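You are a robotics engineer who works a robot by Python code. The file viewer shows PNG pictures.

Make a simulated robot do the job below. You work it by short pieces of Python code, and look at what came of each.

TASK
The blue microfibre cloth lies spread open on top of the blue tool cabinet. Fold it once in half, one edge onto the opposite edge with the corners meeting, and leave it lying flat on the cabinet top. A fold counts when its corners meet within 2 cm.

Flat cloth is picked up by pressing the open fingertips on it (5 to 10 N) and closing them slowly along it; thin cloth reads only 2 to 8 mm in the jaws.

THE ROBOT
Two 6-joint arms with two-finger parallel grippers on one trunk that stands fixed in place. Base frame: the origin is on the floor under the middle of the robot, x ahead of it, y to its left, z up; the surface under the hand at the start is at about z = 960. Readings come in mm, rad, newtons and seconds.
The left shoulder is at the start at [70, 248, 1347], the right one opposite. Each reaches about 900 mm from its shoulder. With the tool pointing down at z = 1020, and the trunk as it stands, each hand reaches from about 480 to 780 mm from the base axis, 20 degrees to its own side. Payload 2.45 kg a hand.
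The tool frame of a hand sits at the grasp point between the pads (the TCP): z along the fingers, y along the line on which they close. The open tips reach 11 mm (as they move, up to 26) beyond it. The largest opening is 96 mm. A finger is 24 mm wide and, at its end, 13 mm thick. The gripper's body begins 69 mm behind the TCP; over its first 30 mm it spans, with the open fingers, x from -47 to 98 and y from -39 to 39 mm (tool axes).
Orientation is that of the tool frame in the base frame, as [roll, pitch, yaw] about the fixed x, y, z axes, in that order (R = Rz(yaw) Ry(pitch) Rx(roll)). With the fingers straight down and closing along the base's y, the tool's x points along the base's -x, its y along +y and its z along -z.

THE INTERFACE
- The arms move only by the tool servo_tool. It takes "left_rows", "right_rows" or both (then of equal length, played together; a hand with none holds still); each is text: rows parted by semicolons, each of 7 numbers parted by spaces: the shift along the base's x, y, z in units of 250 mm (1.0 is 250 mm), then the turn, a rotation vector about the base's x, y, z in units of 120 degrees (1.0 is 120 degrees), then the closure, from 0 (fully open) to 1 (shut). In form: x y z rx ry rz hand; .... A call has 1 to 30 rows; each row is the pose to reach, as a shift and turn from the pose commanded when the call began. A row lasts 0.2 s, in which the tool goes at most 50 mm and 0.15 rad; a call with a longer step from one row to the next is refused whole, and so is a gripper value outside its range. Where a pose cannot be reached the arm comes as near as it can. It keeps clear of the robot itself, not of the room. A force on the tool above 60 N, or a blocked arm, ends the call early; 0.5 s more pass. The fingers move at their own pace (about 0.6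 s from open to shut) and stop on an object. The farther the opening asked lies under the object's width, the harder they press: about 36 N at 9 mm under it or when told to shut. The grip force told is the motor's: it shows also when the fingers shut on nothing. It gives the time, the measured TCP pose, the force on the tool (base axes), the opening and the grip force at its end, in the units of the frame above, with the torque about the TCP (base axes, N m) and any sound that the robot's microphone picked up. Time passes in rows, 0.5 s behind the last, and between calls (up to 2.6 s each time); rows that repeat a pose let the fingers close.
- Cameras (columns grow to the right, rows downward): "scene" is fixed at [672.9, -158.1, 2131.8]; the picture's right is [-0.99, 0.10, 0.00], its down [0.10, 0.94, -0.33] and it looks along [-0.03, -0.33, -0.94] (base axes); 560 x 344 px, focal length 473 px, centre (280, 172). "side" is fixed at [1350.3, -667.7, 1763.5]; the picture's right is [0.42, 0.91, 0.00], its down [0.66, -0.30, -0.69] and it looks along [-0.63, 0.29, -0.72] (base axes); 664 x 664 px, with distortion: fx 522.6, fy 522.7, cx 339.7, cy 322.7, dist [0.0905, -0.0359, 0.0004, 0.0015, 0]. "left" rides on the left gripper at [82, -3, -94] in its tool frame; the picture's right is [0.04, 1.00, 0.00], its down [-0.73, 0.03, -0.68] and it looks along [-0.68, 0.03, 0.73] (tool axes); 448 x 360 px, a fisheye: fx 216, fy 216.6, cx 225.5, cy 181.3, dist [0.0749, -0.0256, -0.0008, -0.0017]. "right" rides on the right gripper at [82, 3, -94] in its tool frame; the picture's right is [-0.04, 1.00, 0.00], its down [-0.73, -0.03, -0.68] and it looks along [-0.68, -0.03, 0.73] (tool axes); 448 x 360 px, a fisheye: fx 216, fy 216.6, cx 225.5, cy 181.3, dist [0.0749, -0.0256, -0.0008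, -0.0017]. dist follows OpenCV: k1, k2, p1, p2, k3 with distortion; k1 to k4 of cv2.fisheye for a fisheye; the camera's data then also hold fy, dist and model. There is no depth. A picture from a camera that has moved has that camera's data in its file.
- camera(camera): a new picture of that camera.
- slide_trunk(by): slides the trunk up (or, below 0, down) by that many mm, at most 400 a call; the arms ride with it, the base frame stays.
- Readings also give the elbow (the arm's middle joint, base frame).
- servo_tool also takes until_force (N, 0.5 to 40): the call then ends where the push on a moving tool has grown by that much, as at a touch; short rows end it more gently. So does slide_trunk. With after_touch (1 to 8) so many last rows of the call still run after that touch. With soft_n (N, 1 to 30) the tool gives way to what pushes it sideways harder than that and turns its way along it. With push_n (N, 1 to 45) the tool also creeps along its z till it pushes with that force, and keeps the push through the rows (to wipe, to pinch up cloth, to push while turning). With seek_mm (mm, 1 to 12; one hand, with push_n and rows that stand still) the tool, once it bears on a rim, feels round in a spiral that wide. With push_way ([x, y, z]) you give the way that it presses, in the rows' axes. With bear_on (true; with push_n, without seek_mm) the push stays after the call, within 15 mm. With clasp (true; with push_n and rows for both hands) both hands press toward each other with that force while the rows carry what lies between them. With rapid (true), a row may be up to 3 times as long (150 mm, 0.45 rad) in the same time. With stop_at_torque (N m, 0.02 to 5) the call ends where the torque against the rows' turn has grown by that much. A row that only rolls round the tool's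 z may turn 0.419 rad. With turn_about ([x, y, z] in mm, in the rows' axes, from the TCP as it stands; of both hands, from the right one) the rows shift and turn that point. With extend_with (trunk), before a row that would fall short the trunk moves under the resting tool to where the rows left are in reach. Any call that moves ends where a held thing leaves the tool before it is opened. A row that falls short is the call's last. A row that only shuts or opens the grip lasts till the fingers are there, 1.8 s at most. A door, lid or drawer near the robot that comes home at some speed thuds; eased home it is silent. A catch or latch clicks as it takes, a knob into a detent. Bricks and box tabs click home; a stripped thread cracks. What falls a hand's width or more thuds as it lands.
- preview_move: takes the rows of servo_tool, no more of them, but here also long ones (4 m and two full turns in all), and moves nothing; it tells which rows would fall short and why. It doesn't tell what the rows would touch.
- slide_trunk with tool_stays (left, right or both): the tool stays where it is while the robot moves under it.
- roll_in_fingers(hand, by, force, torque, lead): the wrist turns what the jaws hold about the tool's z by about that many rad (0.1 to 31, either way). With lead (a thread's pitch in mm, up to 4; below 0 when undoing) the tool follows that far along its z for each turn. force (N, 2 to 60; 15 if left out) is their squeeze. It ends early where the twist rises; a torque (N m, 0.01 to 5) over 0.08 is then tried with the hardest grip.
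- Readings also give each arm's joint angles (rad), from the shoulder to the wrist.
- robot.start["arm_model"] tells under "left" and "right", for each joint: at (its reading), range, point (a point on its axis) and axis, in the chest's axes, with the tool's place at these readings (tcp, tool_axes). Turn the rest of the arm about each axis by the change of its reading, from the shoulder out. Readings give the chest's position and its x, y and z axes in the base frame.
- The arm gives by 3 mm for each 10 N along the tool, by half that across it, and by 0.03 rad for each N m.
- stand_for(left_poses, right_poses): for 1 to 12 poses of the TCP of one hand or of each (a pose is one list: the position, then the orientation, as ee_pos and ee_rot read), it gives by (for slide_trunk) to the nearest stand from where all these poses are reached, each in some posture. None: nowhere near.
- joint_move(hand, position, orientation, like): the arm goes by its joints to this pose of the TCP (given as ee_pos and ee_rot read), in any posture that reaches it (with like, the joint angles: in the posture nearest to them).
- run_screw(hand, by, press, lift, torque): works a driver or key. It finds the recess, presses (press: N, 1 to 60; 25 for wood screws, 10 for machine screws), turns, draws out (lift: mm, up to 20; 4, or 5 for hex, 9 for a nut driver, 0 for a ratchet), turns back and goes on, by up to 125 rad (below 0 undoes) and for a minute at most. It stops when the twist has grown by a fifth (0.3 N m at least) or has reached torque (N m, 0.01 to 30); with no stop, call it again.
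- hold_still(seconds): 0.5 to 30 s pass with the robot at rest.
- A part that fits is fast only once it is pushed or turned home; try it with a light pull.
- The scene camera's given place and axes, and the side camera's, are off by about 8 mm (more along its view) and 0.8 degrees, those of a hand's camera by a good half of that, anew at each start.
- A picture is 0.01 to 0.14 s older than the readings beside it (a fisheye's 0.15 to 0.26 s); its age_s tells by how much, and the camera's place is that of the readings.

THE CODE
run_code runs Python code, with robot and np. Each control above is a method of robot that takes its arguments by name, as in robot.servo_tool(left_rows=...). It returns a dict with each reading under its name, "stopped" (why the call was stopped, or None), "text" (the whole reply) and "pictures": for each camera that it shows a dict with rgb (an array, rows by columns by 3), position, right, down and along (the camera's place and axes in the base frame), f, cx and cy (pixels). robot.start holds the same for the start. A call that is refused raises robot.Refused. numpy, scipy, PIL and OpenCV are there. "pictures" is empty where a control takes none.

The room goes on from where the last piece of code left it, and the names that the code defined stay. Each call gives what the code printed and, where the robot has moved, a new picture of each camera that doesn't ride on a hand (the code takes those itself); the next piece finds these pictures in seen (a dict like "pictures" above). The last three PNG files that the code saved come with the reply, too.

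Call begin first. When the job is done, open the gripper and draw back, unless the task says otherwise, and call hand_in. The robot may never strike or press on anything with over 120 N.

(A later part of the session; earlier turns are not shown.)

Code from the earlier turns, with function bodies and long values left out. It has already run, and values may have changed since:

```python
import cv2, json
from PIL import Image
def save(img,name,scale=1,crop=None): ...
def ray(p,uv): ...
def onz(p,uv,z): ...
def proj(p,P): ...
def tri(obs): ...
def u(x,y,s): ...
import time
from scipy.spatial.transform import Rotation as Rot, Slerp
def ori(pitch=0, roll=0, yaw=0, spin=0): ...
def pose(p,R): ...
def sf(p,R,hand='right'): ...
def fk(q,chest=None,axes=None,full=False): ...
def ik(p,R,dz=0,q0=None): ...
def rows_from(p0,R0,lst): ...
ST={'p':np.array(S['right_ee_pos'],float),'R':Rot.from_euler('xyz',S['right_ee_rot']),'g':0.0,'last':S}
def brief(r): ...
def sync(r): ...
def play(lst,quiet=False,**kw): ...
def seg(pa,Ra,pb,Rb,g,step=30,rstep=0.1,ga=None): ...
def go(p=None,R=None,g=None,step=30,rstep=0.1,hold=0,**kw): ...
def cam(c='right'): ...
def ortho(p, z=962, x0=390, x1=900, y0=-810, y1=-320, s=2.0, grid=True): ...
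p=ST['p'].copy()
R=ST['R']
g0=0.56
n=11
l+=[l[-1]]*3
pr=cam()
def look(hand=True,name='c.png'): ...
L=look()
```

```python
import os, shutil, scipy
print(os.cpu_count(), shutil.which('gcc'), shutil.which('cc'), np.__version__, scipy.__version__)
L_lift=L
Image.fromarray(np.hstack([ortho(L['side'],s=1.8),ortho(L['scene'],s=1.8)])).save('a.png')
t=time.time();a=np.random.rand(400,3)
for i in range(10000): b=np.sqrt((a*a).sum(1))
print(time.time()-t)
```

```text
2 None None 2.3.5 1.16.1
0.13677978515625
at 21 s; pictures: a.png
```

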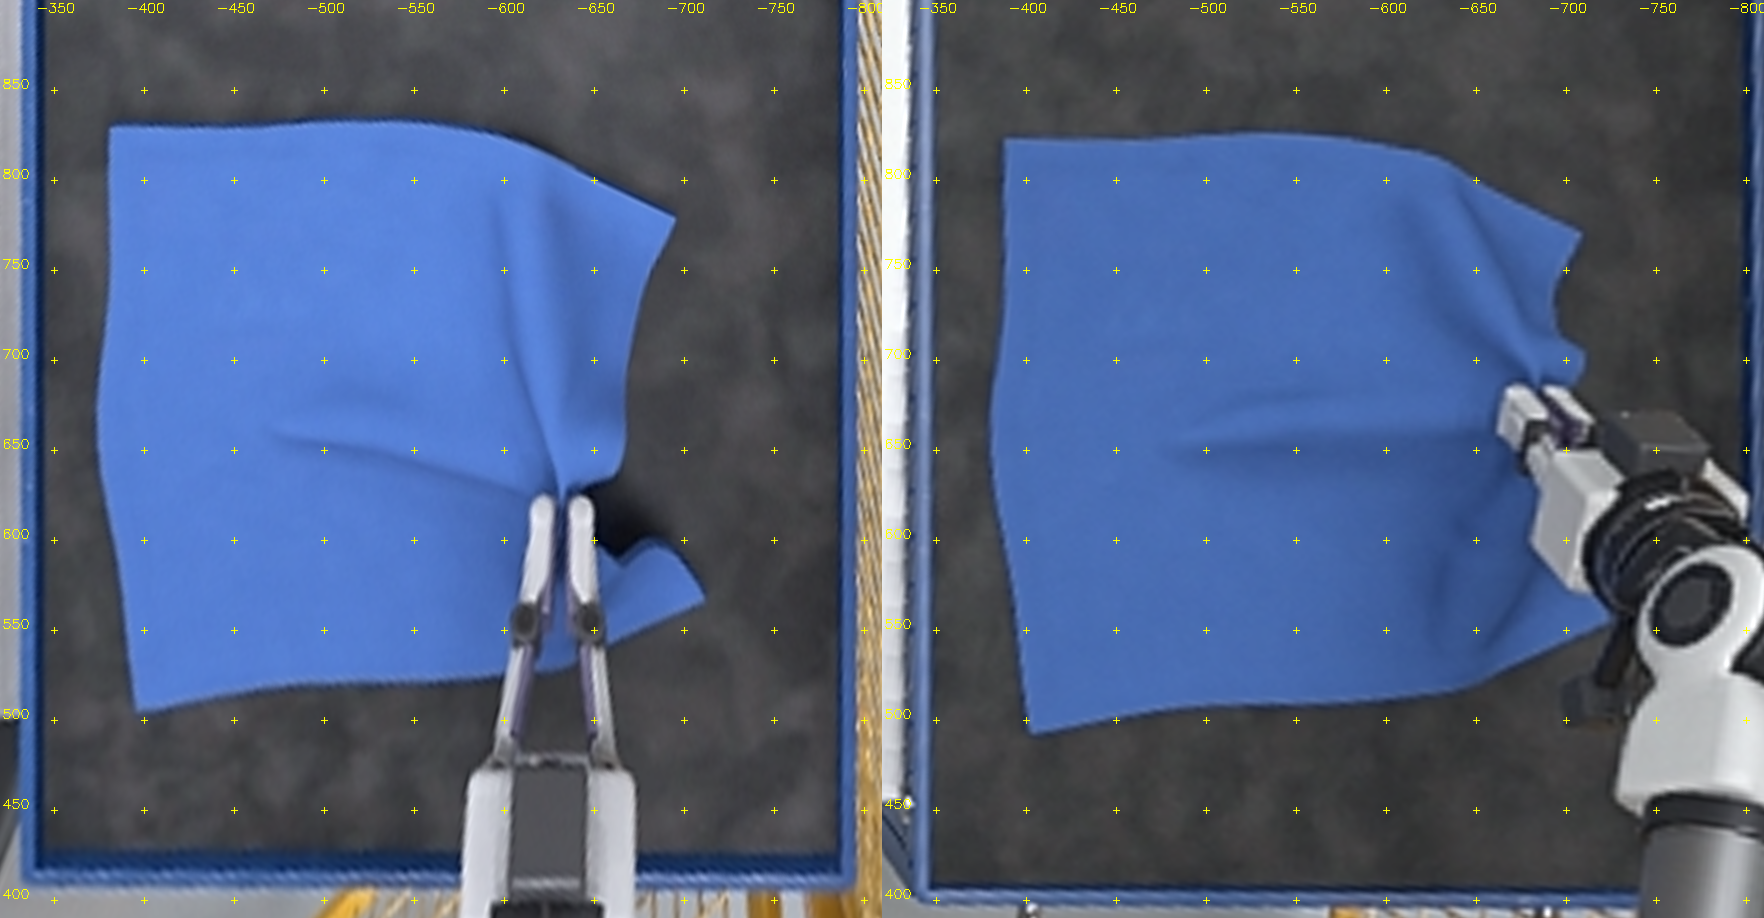

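```python
src='''
import numpy as np, cv2, copy
from scipy.spatial import cKDTree
import scipy.sparse as sp
G=9810.
def cr(a,b): return np.stack([a[:,1]*b[:,2]-a[:,2]*b[:,1],a[:,2]*b[:,0]-a[:,0]*b[:,2],a[:,0]*b[:,1]-a[:,1]*b[:,0]],1)
def dot(a,b): return np.einsum('ij,ij->i',a,b)
class Cloth:
    # i along +x (near to far), j along -y (left to right); z above the mat
    def __init__(s,N=19,L=324.,c=18.,ls=600.,le=20000.,mu=0.8,mucc=0.6,o=(508,-372),dt=5e-4,th=3.5):
        s.N=N;s.h=h=L/(N-1);s.dt=dt;s.mu=mu;s.mucc=mucc;s.th=th
        I,J=np.meshgrid(np.arange(N),np.arange(N),indexing='ij');s.I=I.ravel();s.J=J.ravel()
        s.x=np.stack([o[0]+s.I*h,o[1]-s.J*h,np.random.RandomState(0).rand(N*N)*.3],1);s.v=np.zeros_like(s.x)
        ix=np.arange(N*N).reshape(N,N);s.ix=ix
        w=np.ones(N);w[[0,-1]]=.6;s.m=(np.outer(w,w).ravel()*h*h)
        E=[];K=[]
        def add(a,b,k):
            E.append(np.stack([a.ravel(),b.ravel()],1));K.append(np.full(a.size,k))
        add(ix[:-1],ix[1:],le*G);add(ix[:,:-1],ix[:,1:],le*G);add(ix[:-1,:-1],ix[1:,1:],ls*G);add(ix[1:,:-1],ix[:-1,1:],ls*G)
        E=np.vstack(E);s.K=np.concatenate(K);n=len(E)
        s.D=sp.csr_matrix((np.r_[np.ones(n),-np.ones(n)],(np.r_[np.arange(n),np.arange(n)],np.r_[E[:,1],E[:,0]])),shape=(n,N*N));s.Dt=s.D.T.tocsr()
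        s.l0=np.linalg.norm((s.D@s.x)[:,:2],axis=1)
        d1=sp.diags([-1,1],[0,1],shape=(N-1,N));d2=sp.diags([1,-2,1],[0,1,2],shape=(N-2,N));e=sp.eye(N)
        A=sp.kron(d2,e);B=sp.kron(e,d2);C=sp.kron(d1,d1)
        s.Q=((A.T@A+B.T@B+1.0*C.T@C)*(c**3*G/h**2)).tocsr()
        s.Lp=(s.Dt@s.D).tocsr()
        T=[]
        for i in range(N-1):
            for j in range(N-1):
                a,b,c_,d=ix[i,j],ix[i+1,j],ix[i+1,j+1],ix[i,j+1]
                T+=[(a,b,c_),(a,c_,d)] if (i+j)%2 else [(a,b,d),(b,c_,d)]
        s.T=np.array(T);s.TI=s.I[s.T].mean(1);s.TJ=s.J[s.T].mean(1)
        s.fs=np.zeros((2*N*N,3));s.k=0;s.pv=np.zeros(0,int);s.pt=np.zeros(0,int)
    def geo(s,pv,pt):
        t=s.T[pt];a=s.x[t[:,0]];e1=s.x[t[:,1]]-a;e2=s.x[t[:,2]]-a;r=s.x[pv]-a
        n=cr(e1,e2);nn=dot(n,n)+1e-9
        b1=dot(cr(r,e2),n)/nn;b2=dot(cr(e1,r),n)/nn
        n=n/np.sqrt(nn)[:,None]
        return t,np.stack([1-b1-b2,b1,b2],1),n,dot(r,n)
    def broad(s):
        m=cKDTree(s.x).sparse_distance_matrix(cKDTree(s.x[s.T].mean(1)),s.h*.9,output_type='ndarray')
        pv=m['i'];pt=m['j'];k=np.maximum(abs(s.I[pv]-s.TI[pt]),abs(s.J[pv]-s.TJ[pt]))>1.2
        pv=pv[k];pt=pt[k]
        if len(pv):
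            t,b,n,d=s.geo(pv,pt);k=(b.min(1)>-.25)&(abs(d)<s.th+4);pv=pv[k];pt=pt[k]
        s.pv=pv;s.pt=pt
    def step(s,pin=None,pp=None):
        dt=s.dt;x=s.x;v=s.v;n2=len(x)
        d=s.D@x;l=np.sqrt(dot(d,d))
        F=-(s.Dt@(d*(s.K*(1-s.l0/l))[:,None]))-s.Q@x-(s.Lp@v)*(s.h**2*8)
        if s.k%16==0: s.broad()
        s.k+=1
        if len(s.pv):
            t,b,n,d=s.geo(s.pv,s.pt);k=(b.min(1)>-.03)&(abs(d)<s.th)
            if k.any():
                pv=s.pv[k];t=t[k];b=b[k];n=n[k]*np.sign(d[k])[:,None];pen=s.th-abs(d[k])
                vr=v[pv]-np.einsum('ij,ijk->ik',b,v[t]);vn=dot(vr,n);vt=vr-n*vn[:,None]
                mm=s.h**2
                fn=np.maximum(0,mm*(2.5e4*pen*(1+pen)-60*vn))
                key=pv*2+(n[:,2]>0);fs=s.fs[key];fs=fs-n*dot(fs,n)[:,None]-vt*(dt*mm*5e4)
                a=np.sqrt(dot(fs,fs))+1e-9;fs*=np.minimum(1,s.mucc*fn/a)[:,None]
                s.fs[:]=0;s.fs[key]=fs
                f=n*fn[:,None]+fs
                idx=np.r_[pv,t.ravel()];ff=np.vstack([f,(-b[:,:,None]*f[:,None,:]).reshape(-1,3)])
                for c in range(3):F[:,c]+=np.bincount(idx,ff[:,c],n2)
        v+=F*(dt/s.m)[:,None];v[:,2]-=G*dt;v*=1-4*dt
        jn=np.maximum(0,-(v[:,2]+x[:,2]/dt));v[:,2]+=jn
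        vt=np.hypot(v[:,0],v[:,1])+1e-9;v[:,:2]*=np.maximum(0,1-s.mu*jn/vt)[:,None]
        if pin is not None: v[pin]=(pp-x[pin])/dt
        x+=v*dt
    def rest(s,T=.4,pin=None):
        pp=None if pin is None else s.x[pin].copy()
        for _ in range(int(T/s.dt)): s.step(pin,pp)
    def carry(s,pin,way,speed=200.):
        pin=np.atleast_1d(pin)
        for w in way:
            a=s.x[pin].copy();w=np.array(w,float).reshape(-1,3)
            if len(w)<len(pin): w=a+(w-a[0])
            n=max(1,int(np.linalg.norm(w-a,axis=1).max()/speed/s.dt))
            for k in range(1,n+1): s.step(pin,a+(w-a)*k/n)
    def corners(s): return s.x[[s.ix[0,0],s.ix[0,-1],s.ix[-1,0],s.ix[-1,-1]]]
    def copy(s): return copy.deepcopy(s)
    def draw(s,sc=1.1,txt=''):
        x0,x1,y0,y1=400,880,-780,-320
        im=np.full((int((x1-x0)*sc),int((y1-y0)*sc),3),50,np.uint8)
        P=s.x[s.T];n=cr(P[:,1]-P[:,0],P[:,2]-P[:,0]);n/=np.linalg.norm(n,axis=1)[:,None]
        for k in np.argsort(P[:,:,2].mean(1)):
            up=n[k,2]<0;nn=n[k]*np.sign(n[k,2]);sh=np.clip(.25+.75*(nn@np.array([.45,.4,.8])),.15,1)
            col=np.array((90,140,240) if up else (240,170,90))*sh*min(1.15,.85+P[k,:,2].mean()/120)
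            cv2.fillConvexPoly(im,np.stack([(y1-P[k,:,1])*sc,(x1-P[k,:,0])*sc],1).round().astype(np.int32),[int(min(255,c)) for c in col])
        for e,col in((s.ix[:,-1],(255,0,0)),(s.ix[0],(255,255,255)),(s.ix[-1],(255,255,255)),(s.ix[:,0],(0,255,0))):
            cv2.polylines(im,[np.stack([(y1-s.x[e,1])*sc,(x1-s.x[e,0])*sc],1).round().astype(np.int32)],False,col,1)
        for x in range(450,880,50):
            cv2.putText(im,str(x),(2,int((x1-x)*sc)),0,.35,(255,255,0),1)
            for y in range(-750,-320,50): cv2.circle(im,(int((y1-y)*sc),int((x1-x)*sc)),1,(255,255,0),-1)
        cv2.putText(im,txt,(4,14),0,.45,(255,255,255),1)
        return im
'''
open('myclo.py','w').write(src)
import sys,importlib
sys.path.insert(0,os.getcwd())
import myclo;importlib.reload(myclo)
from myclo import Cloth
def replay(c):
    N=c.N;m=N//2
    c.rest(.05)
    pin=np.array([c.ix[m,-1],c.ix[m,-3]]);c.x[c.ix[:,-2],2]+=1.5
    a=c.x[pin].copy();a[:,2]=0
    b=a.copy();b[1,1]-=4;b[0,1]=b[1,1]-5
    c.carry(pin,[b],speed=80);i1=c.draw(txt='pinch')
    c.carry(pin,[b+[0,0,30],b+[0,9,70]],speed=120);c.rest(.3,pin)
    return i1,c.draw(txt='lift'),pin
t=time.time();ims=[]
for ls,cb in((150,18),(600,18),(2000,18)):
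    c=Cloth(c=cb,ls=ls);i1,i2,pin=replay(c);ims.append(np.vstack([i1,i2]));print(ls,cb,c.corners().round(),time.time()-t)
Image.fromarray(np.hstack(ims)).save('a.png')
```

```text
150 18 [[ 508. -373.    0.]
 [ 542. -694.    0.]
 [ 832. -373.    0.]
 [ 798. -694.    0.]] 1.0834577083587646
600 18 [[ 508. -375.    0.]
 [ 539. -699.    0.]
 [ 832. -375.    0.]
 [ 801. -699.   -0.]] 2.1714632511138916
2000 18 [[ 507. -381.    0.]
 [ 542. -705.   -0.]
 [ 833. -381.    0.]
 [ 798. -705.    0.]] 3.1106932163238525
at 21 s; pictures: a.png
```

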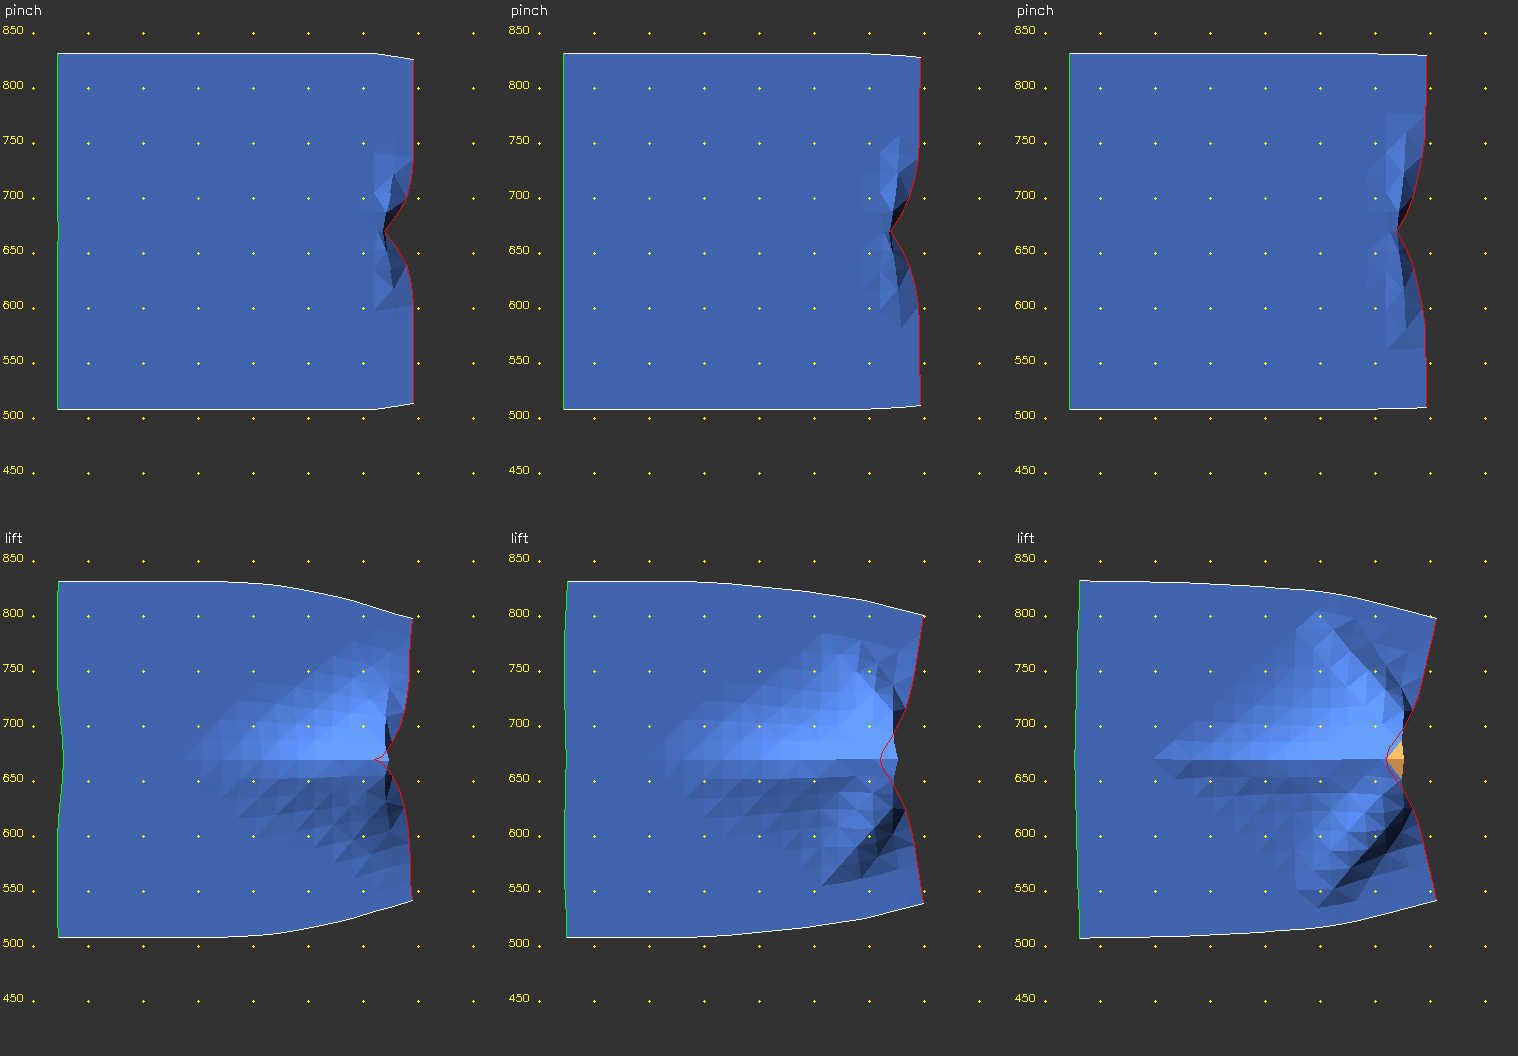

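```python
t=time.time();ims=[]
for ls,cb,mu in ((3000,14,.8),(3000,22,.8),(6000,16,.8),(6000,22,.8),(3000,16,.5),(3000,28,.8),(6000,12,.5),(10000,16,.6)):
    c=Cloth(c=cb,ls=ls,mu=mu,le=25000,dt=4e-4);i1,i2,pin=replay(c);ims.append(c.draw(txt=str((ls,cb,mu))));print(ls,cb,c.corners().round()[:2].ravel(),time.time()-t)
Image.fromarray(np.vstack([np.hstack(ims[:4]),np.hstack(ims[4:])])).save('a.png')
```

```text
3000 14 [ 507. -383.    0.  547. -704.    0.] 1.4760820865631104
3000 22 [ 507. -383.    0.  541. -706.    0.] 2.809821367263794
6000 16 [ 507. -385.   -0.  545. -707.    0.] 4.064075946807861
6000 22 [ 508. -384.    0.  542. -707.    0.] 5.00153374671936
3000 16 [ 507. -387.    0.  542. -710.    0.] 6.177696466445923
3000 28 [ 508. -382.    0.  539. -706.   -0.] 7.423081159591675
6000 12 [ 508. -391.    0.  538. -714.    0.] 8.865720272064209
10000 16 [ 507. -387.    0.  545. -709.    0.] 10.307811260223389
at 21 s; pictures: none, as the robot has not moved
```

View /workdir/runs/start0/a.png

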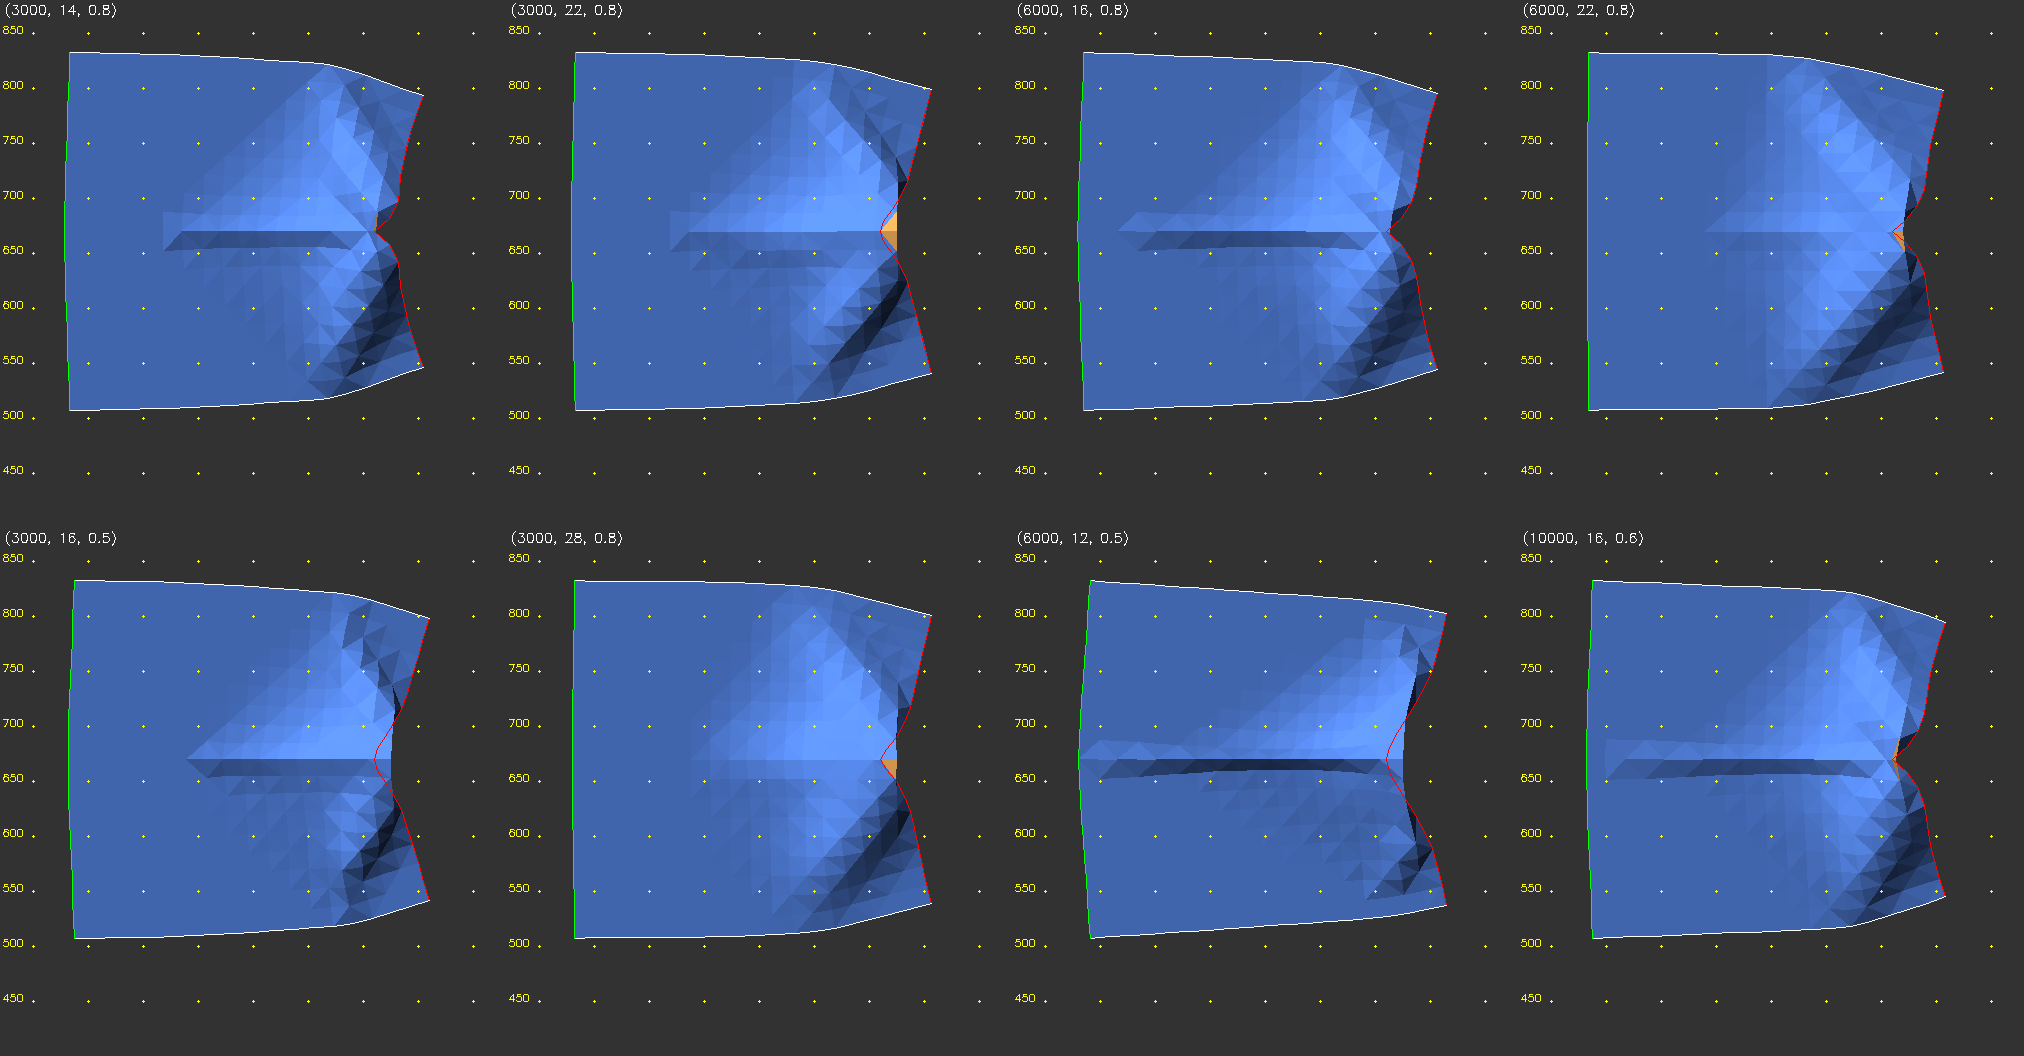

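```python
def arc(a,b,H,n=10):
    a=np.array(a,float);b=np.array(b,float)
    return [a+(b-a)*(1-np.cos(np.pi*k/n))/2+[0,0,H*np.sin(np.pi*k/n)] for k in range(1,n+1)]
def grid(ims,w=4):
    while len(ims)%w: ims.append(np.zeros_like(ims[0]))
    Image.fromarray(np.vstack([np.hstack(ims[i:i+w]) for i in range(0,len(ims),w)])).save('a.png')
def mk(**k):
    a=dict(c=16,ls=4000,mu=1.0,mucc=.8,le=25000,dt=4e-4);a.update(k);return Cloth(**a)
def err(c):
    k=c.corners();return 'near %.0f far %.0f zmax %.0f'%(np.linalg.norm((k[0]-k[1])[:2]),np.linalg.norm((k[2]-k[3])[:2]),c.x[:,2].max())
t=time.time();ims=[]
c0=mk();i1,i2,pin=replay(c0);ims.append(i2)
# M
c=c0.copy();mid=c.ix[9,-1];Bv=c.ix[0,-1];Av=c.ix[-1,-1];B1=c.ix[0,0];A1=c.ix[-1,0]
c.carry(mid,[[670,-560,80],[670,-450,60],[670,-385,10]]);c.rest(.3);ims.append(c.draw(txt='M mid'))
c.carry(Bv,arc(c.x[Bv],c.x[B1]+[0,0,8],70));c.rest(.3);ims.append(c.draw(txt='M B '+err(c)))
c.carry(Av,arc(c.x[Av],c.x[A1]+[0,0,8],70));c.rest(.3);ims.append(c.draw(txt='M A '+err(c)))
print(time.time()-t)
c=c0.copy();c.carry(mid,[[670,-690,30],[670,-700,3]]);c.rest(.3);ims.append(c.draw(txt='C back'));cflat=c.copy()
c.carry(Bv,arc(c.x[Bv],c.x[B1]+[0,0,8],70));c.rest(.3);ims.append(c.draw(txt='C B '+err(c)))
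w=arc(c.x[Av],c.x[A1]+[0,0,8],70)
c.carry(Av,w[:5]);ims.append(c.draw(txt='C A half'))
c.carry(Av,w[5:]);c.rest(.3);ims.append(c.draw(txt='C A '+err(c)))
grid(ims);print(time.time()-t)
```

```text
12.838472127914429
18.71851086616516
at 21 s; pictures: none, as the robot has not moved
```

View /workdir/runs/start0/a.png

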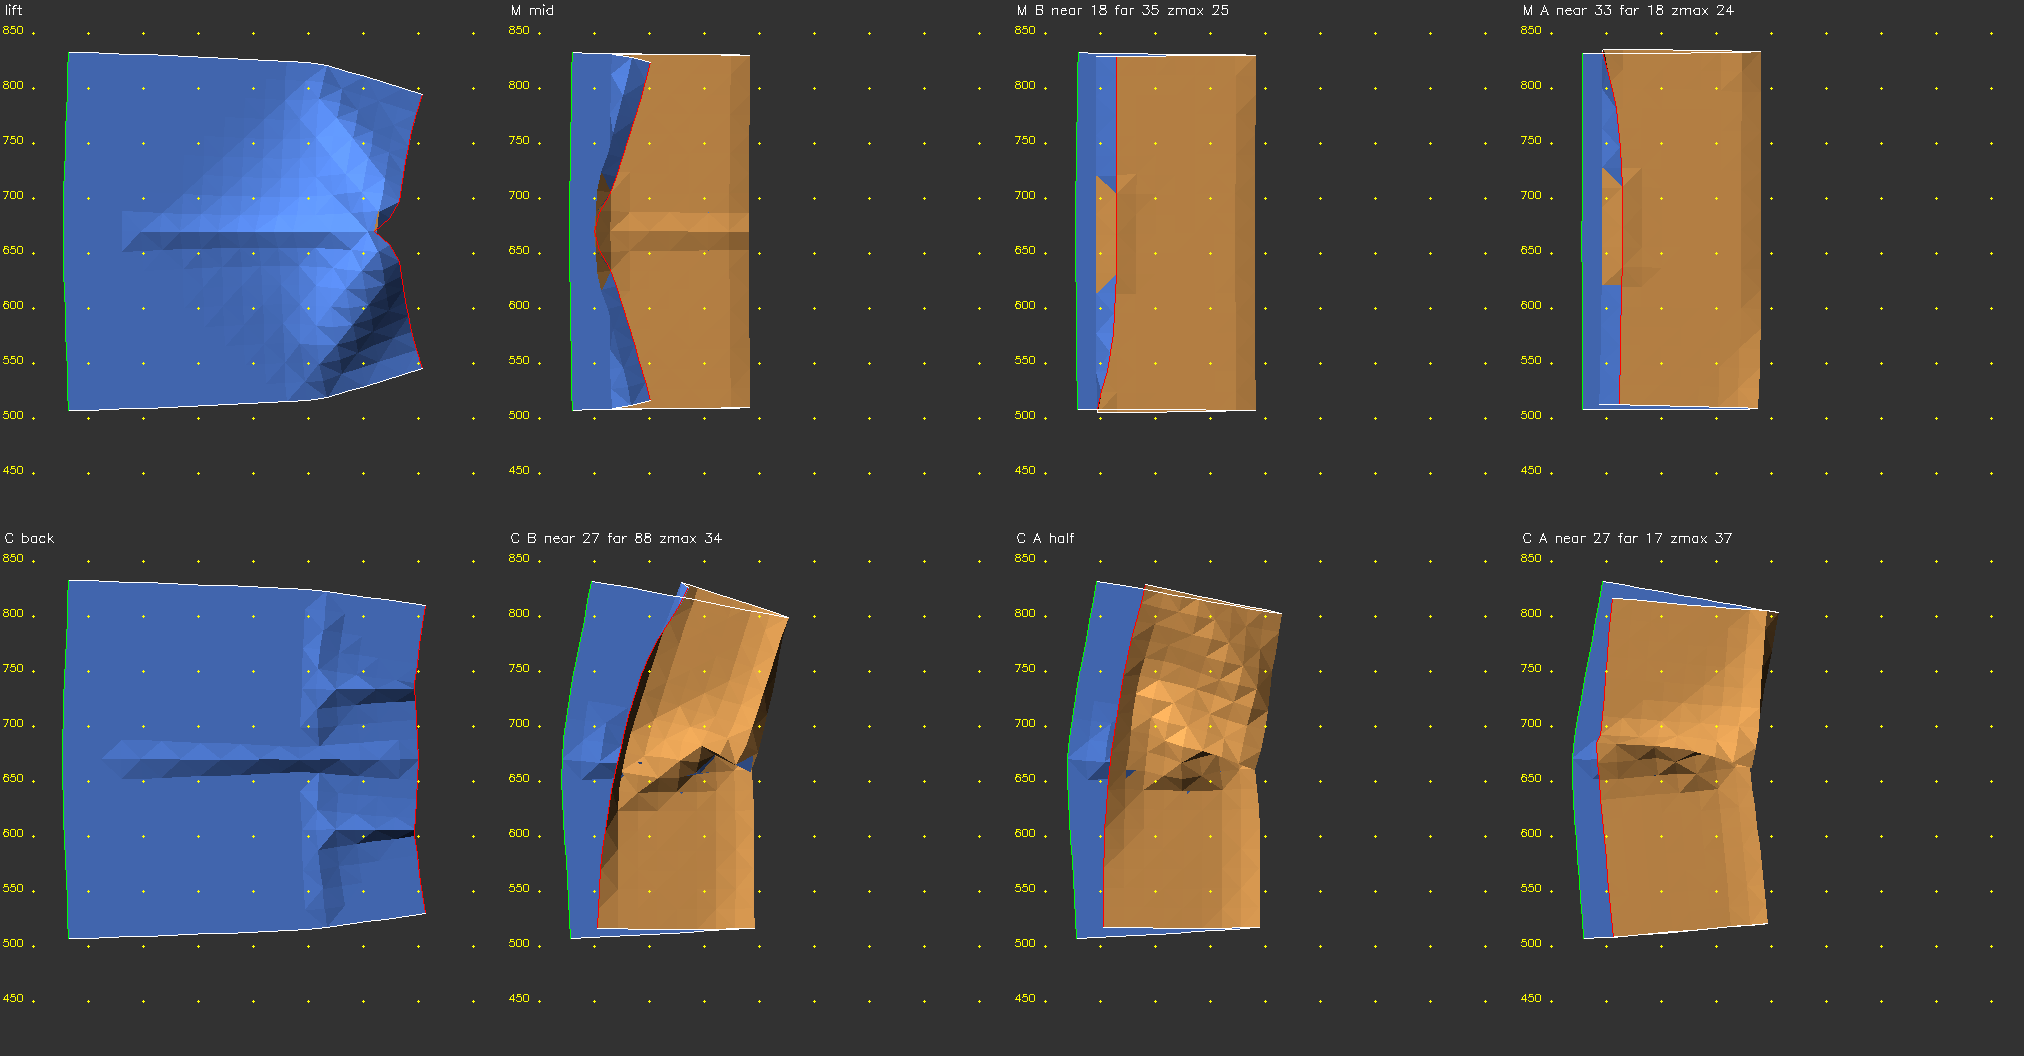

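```python
def replay2(c):
    N=c.N;m=N//2;k=int(round(37/c.h))
    c.rest(.05)
    pin=np.array([c.ix[m,-1],c.ix[m,-1-k]])
    for j in range(1,k): c.x[c.ix[:,-1-j],2]+=1.5
    a=c.x[pin].copy();a[:,2]=0
    b=a.copy();b[1,1]-=4;b[0,1]=b[1,1]-7
    c.carry(pin,[b],speed=80)
    c.carry(pin,[b+[0,0,30],b+[0,9,70]],speed=120);c.rest(.3,pin)
    return pin
t=time.time();ims=[]
base={}
for ls in (1500,4000):
    c0=mk(N=27,ls=ls,le=15000,dt=3.3e-4,c=16);pin=replay2(c0);base[ls]=(c0,pin)
    ims.append(c0.draw(txt='lift %d'%ls))
    for H in (25,60,120):
        c=c0.copy();g=c.ix[13,-2]
        c.carry(g,[[670,-610,(70+H)/2],[670,-540,H],[670,-460,min(H,80)],[670,-385,18]]);c.rest(.3,[g]);ims.append(c.draw(txt='M H%d '%H+err(c)))
    print(time.time()-t)
grid(ims)
```

```text
19.244858026504517
38.00506067276001
at 21 s; pictures: none, as the robot has not moved
```

View /workdir/runs/start0/a.png

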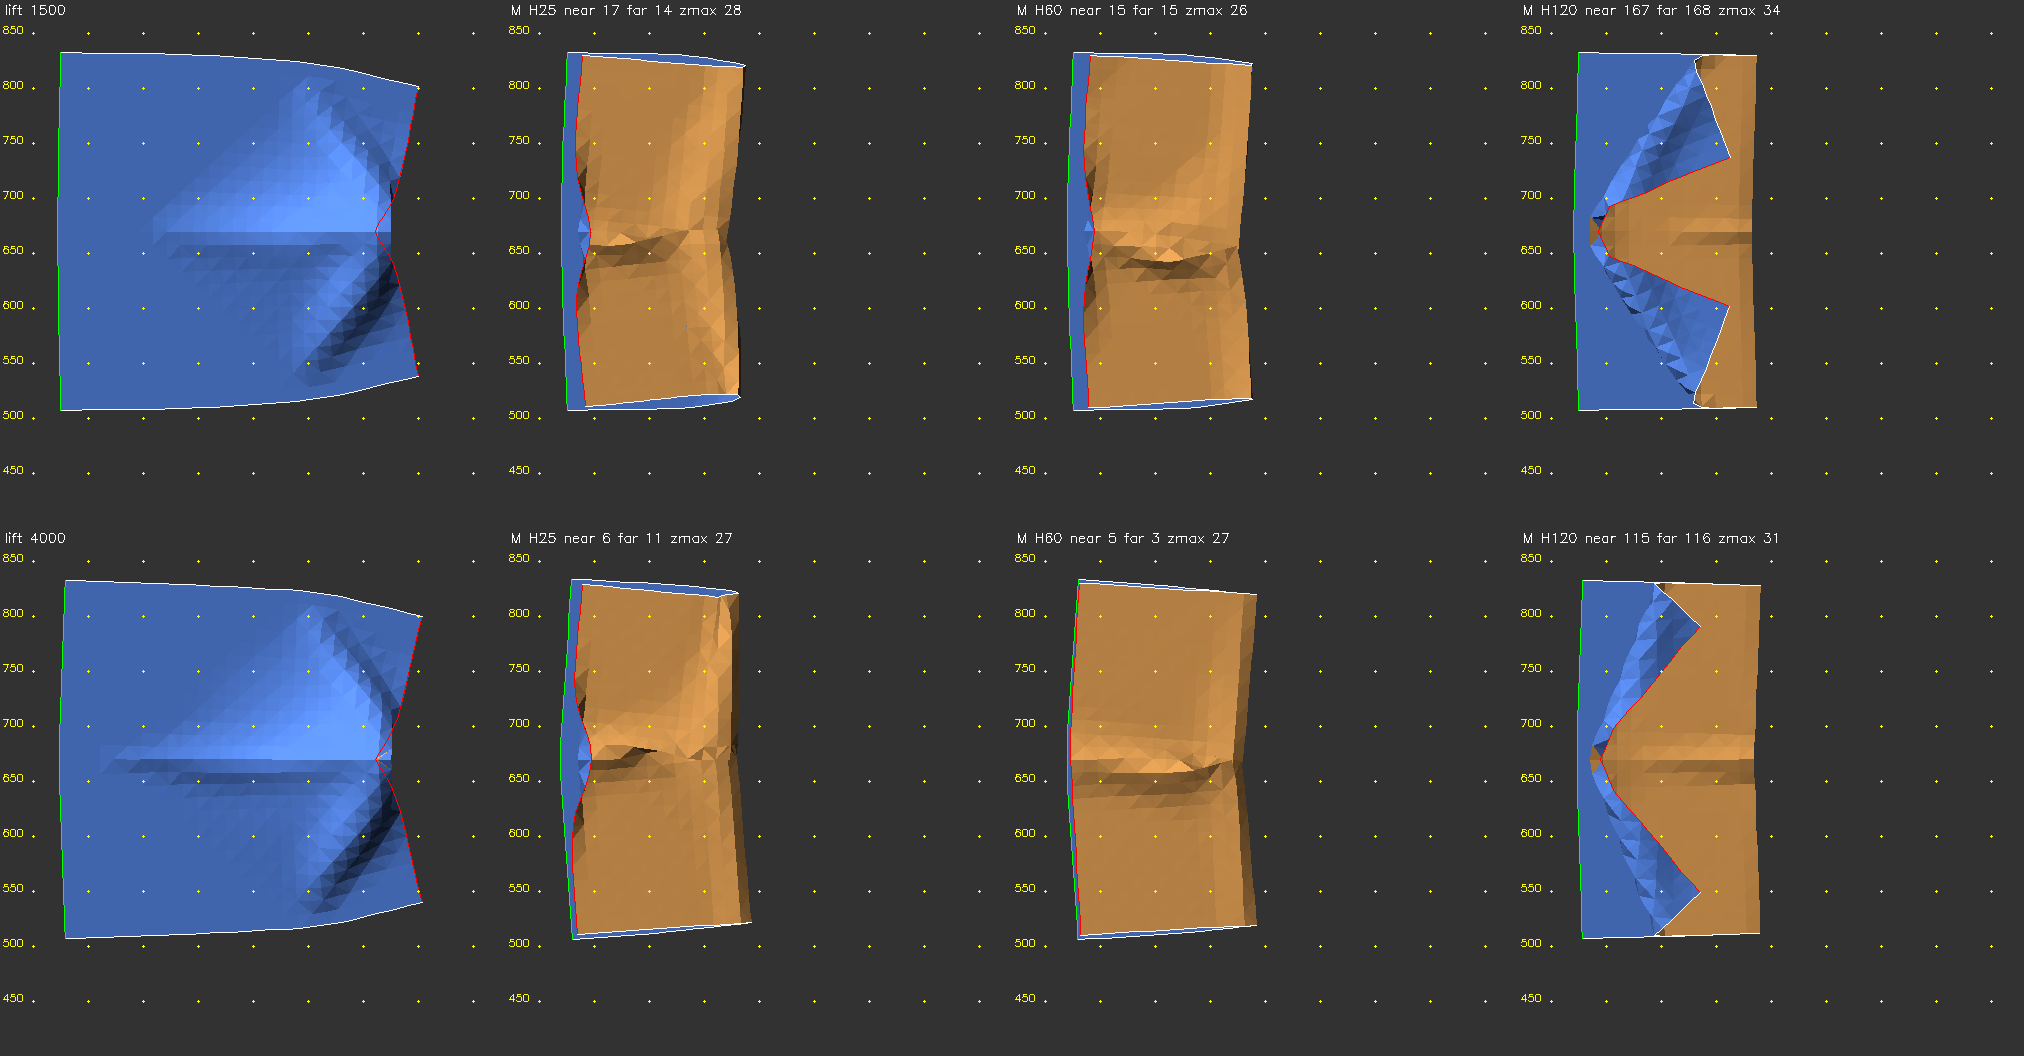

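```python
def clamp_run(c,pin,way,ims=None,tag='',speed=150):
    # way: list of (tip position, roll in deg: fingers toward -y positive)
    o=c.x[pin].mean(0);loc=c.x[pin]-o;cur=(o,0)
    for p,ro in way:
        p=np.array(p,float);n=max(1,int(abs(ro-cur[1])/10))
        for k in range(1,n+1):
            pp=cur[0]+(p-cur[0])*k/n;rr=cur[1]+(ro-cur[1])*k/n
            c.carry(pin,[pp+Rot.from_euler('x',-rr,degrees=True).apply(loc)],speed=speed)
        cur=(p,ro)
        if ims is not None:
            c.rest(.15,pin);ims.append(c.draw(sc=.85,txt=tag+' %d,%d r%d'%(p[1],p[2],ro)))
def replay3(c):
    N=c.N;m=N//2
    c.rest(.05)
    pin=np.array([c.ix[m,-1],c.ix[m,-4]])
    for j in (1,2): c.x[c.ix[:,-1-j],2]+=1.5
    a=c.x[pin].copy();a[:,2]=0
    b=a.copy();b[1,1]-=4;b[0,1]=b[1,1]-7
    c.carry(pin,[b],speed=80)
    pin=np.array([c.ix[m,-1],c.ix[m,-2],c.ix[m,-3],c.ix[m,-4]])
    b=c.x[pin].copy();b[1,1]=b[0,1]+1.5;b[2,1]=b[3,1]-1.5;b[1:3,2]=12.3;b[:,0]=b[0,0]
    c.carry(pin,[b],speed=60)
    c.carry(pin,[b+[0,0,30],b+[0,9,70]],speed=120);c.rest(.3,pin)
    return pin
t=time.time();ims=[]
c0=mk(N=27,ls=2500,le=15000,dt=3.3e-4,c=15,mu=1.1,mucc=.8);pin=replay3(c0);cb=c0;pb=pin
for H,ro in ((25,0),(25,50),(50,50)):
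    c=c0.copy()
    clamp_run(c,pin,[([670,-640,H+10],0),([670,-590,H],ro*.5),([670,-540,H],ro),([670,-470,H],ro),([670,-395,20],ro)],ims,'H%d'%H)
    print(err(c),time.time()-t)
grid(ims,5)
```

```text
near 83 far 80 zmax 26 9.388569116592407
near 105 far 120 zmax 32 15.775120496749878
near 135 far 136 zmax 32 21.697742700576782
at 21 s; pictures: a.png
```

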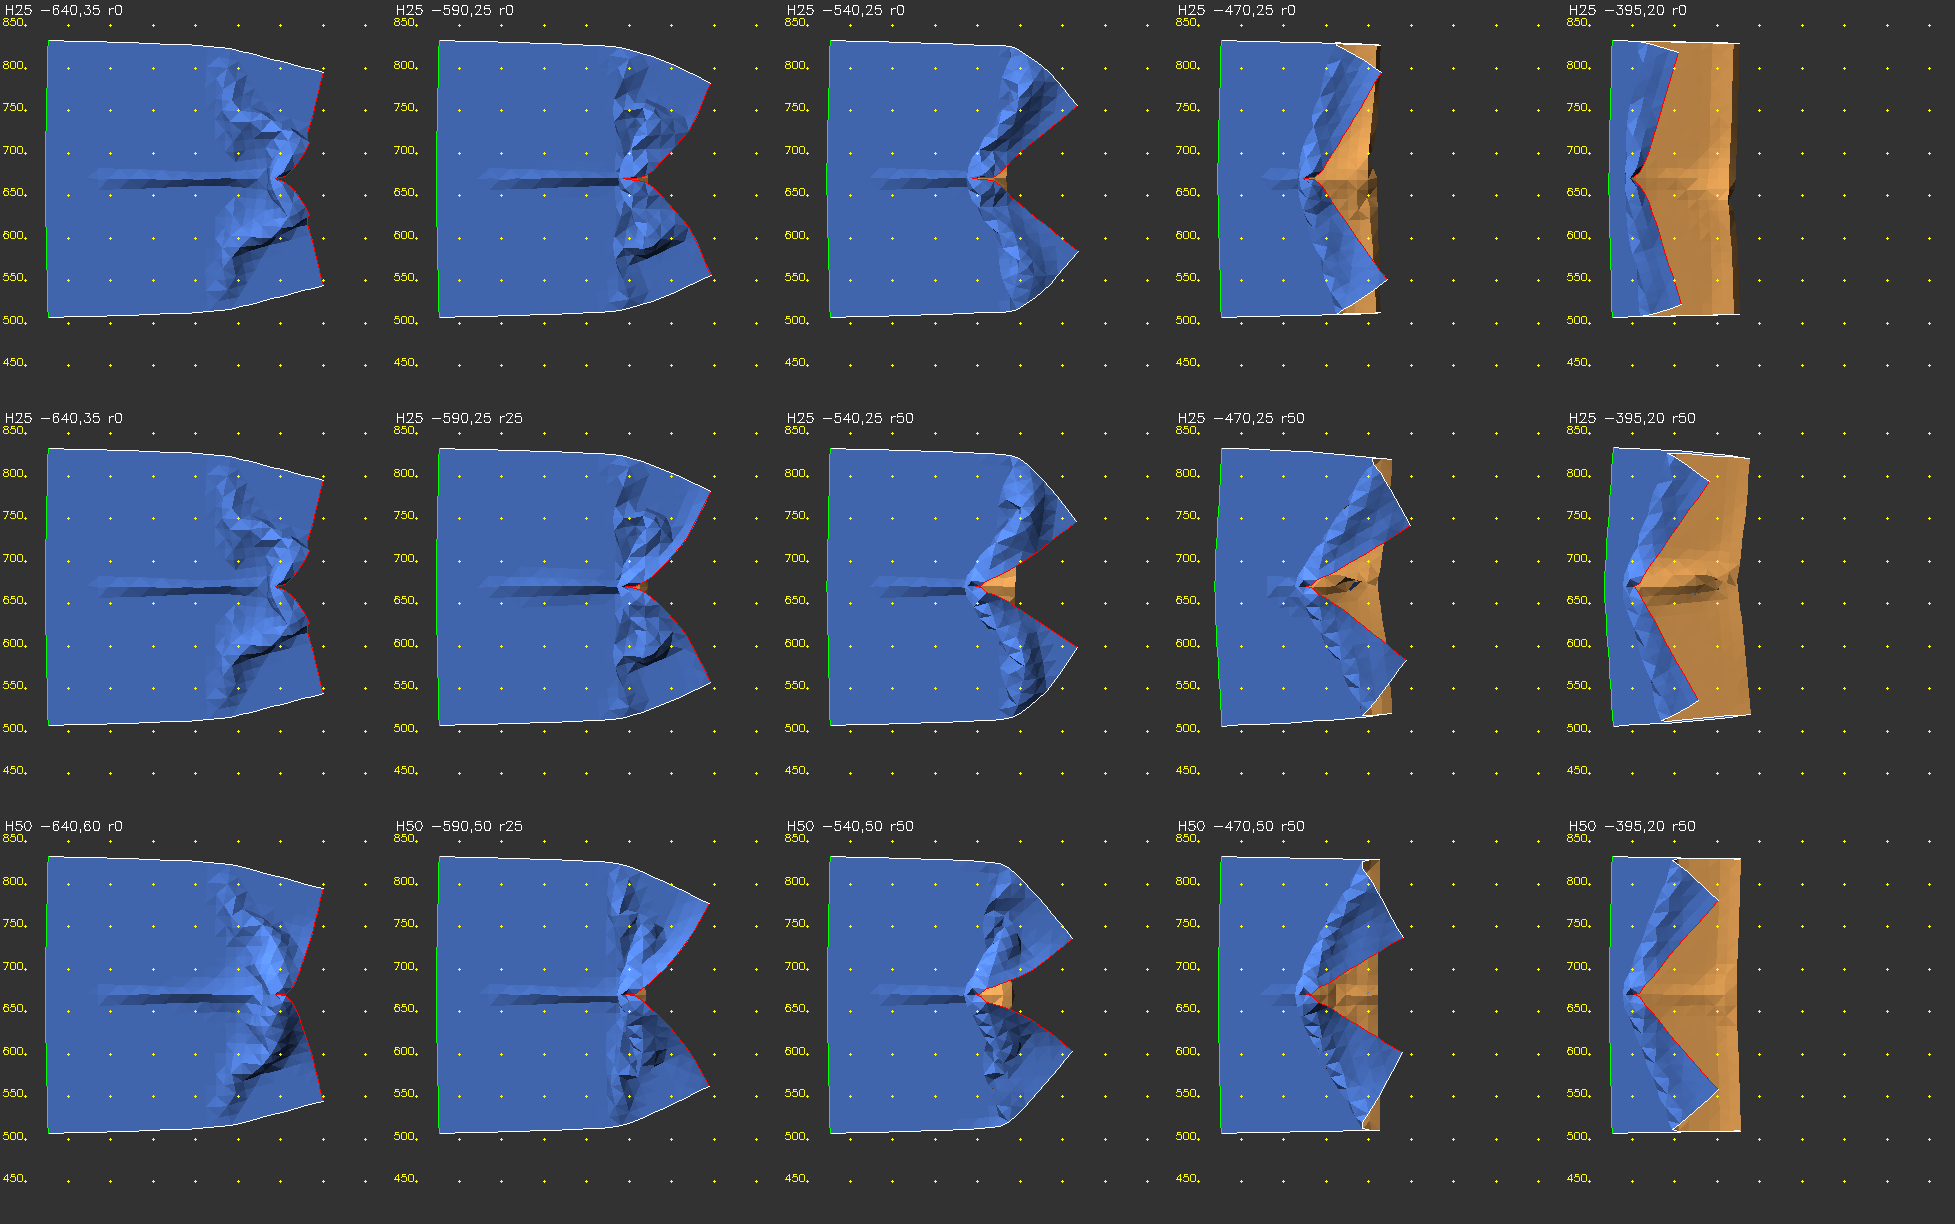

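View /workdir/runs/start0/a.png

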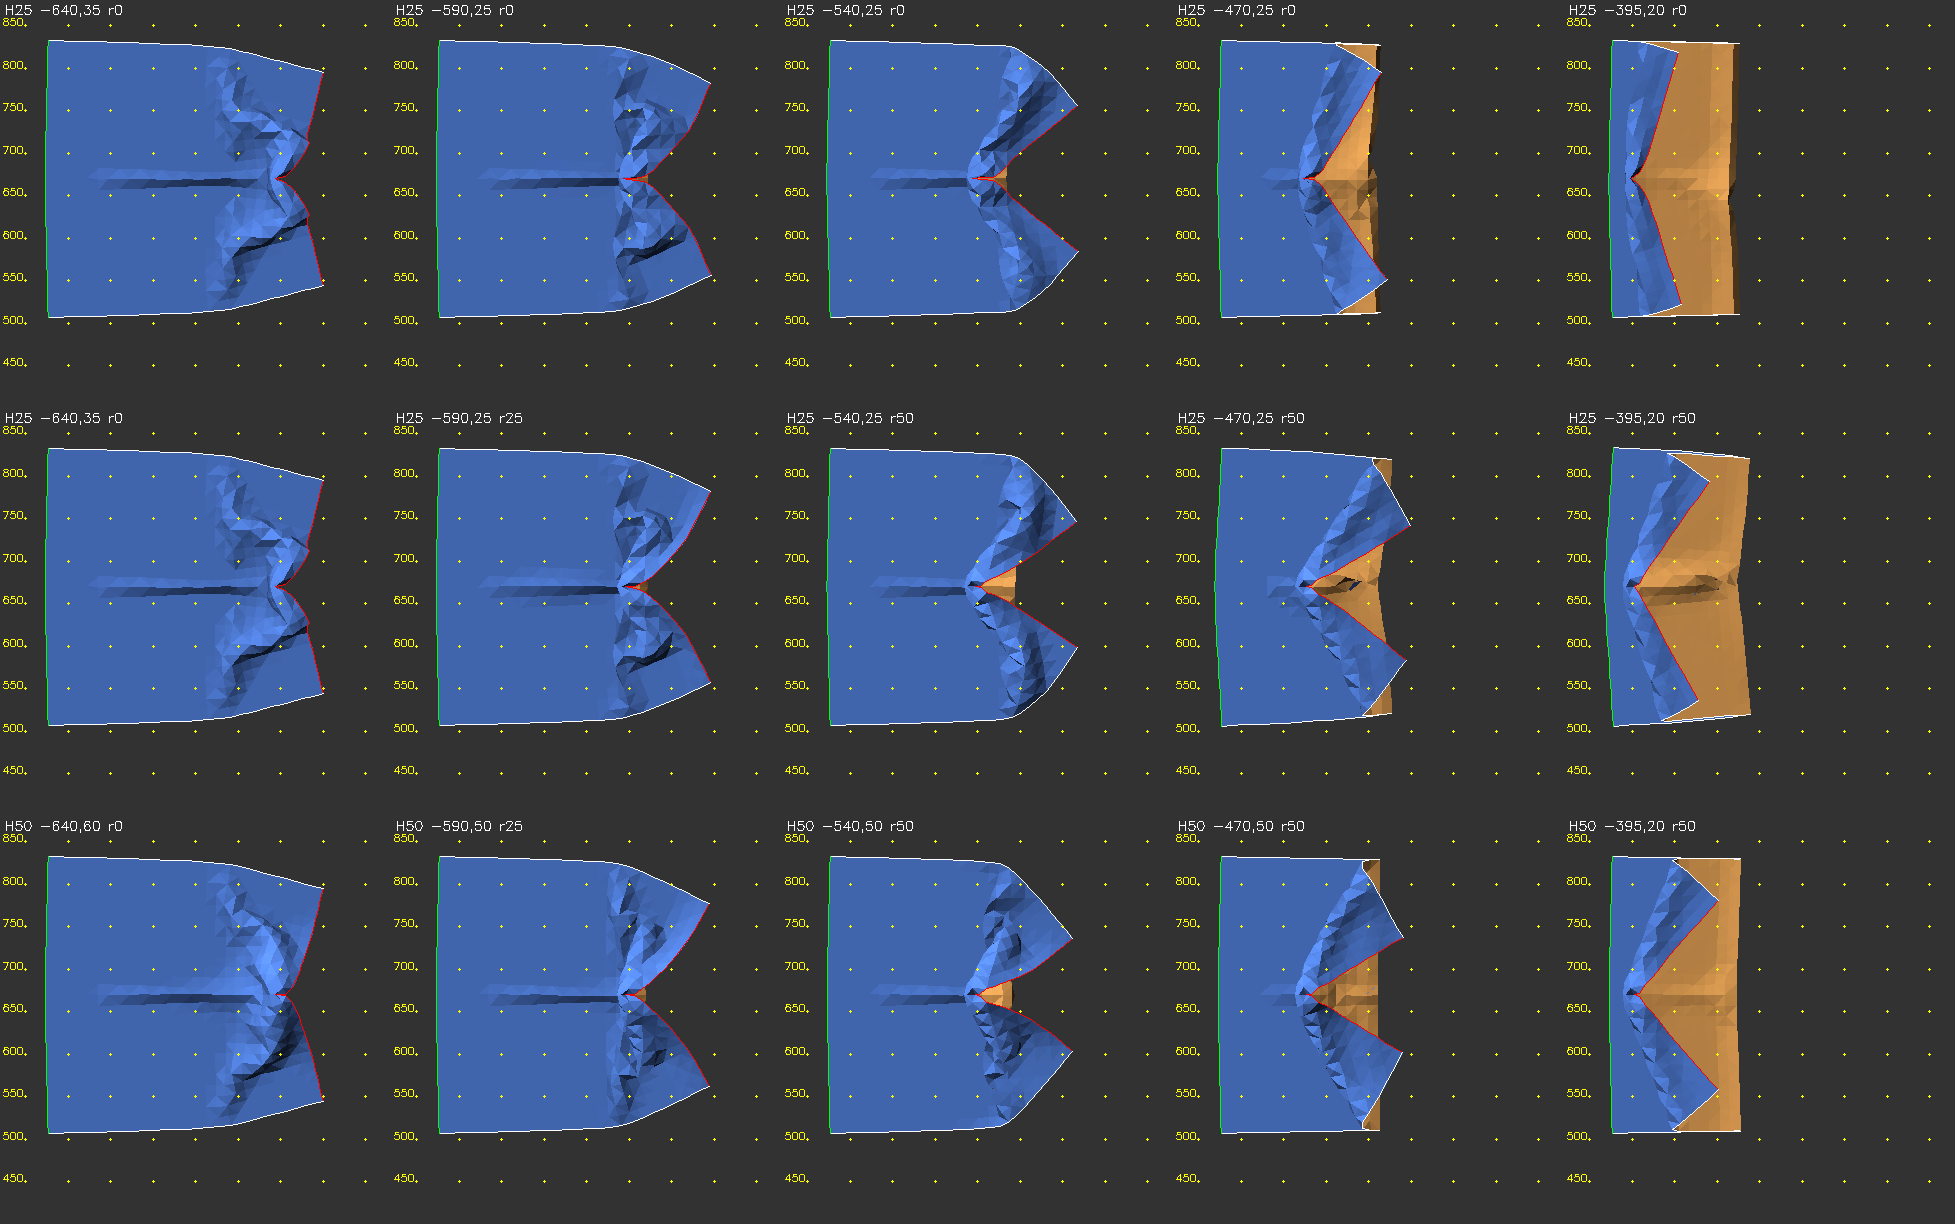

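```python
t=time.time();ims=[]
for H,ro in ((25,0),(15,0),(25,-30),(40,0)):
    c=cb.copy()
    clamp_run(c,pb,[([670,-640,H+10],0),([670,-590,H],ro*.5),([670,-540,H],ro),([670,-470,H],ro),([670,-405,16],ro)])
    c.rest(.2,pb);ims.append(c.draw(sc=.85,txt='H%d r%d '%(H,ro)+err(c)))
    c.rest(.8);ims.append(c.draw(sc=.85,txt='rel '+err(c)))
    print(err(c),time.time()-t)
grid(ims,4)
```

```text
near 74 far 74 zmax 11 12.46936845779419
near 61 far 24 zmax 34 23.150226354599
near 76 far 76 zmax 22 36.38469362258911
near 74 far 74 zmax 11 49.39419770240784
at 21 s; pictures: a.png
```

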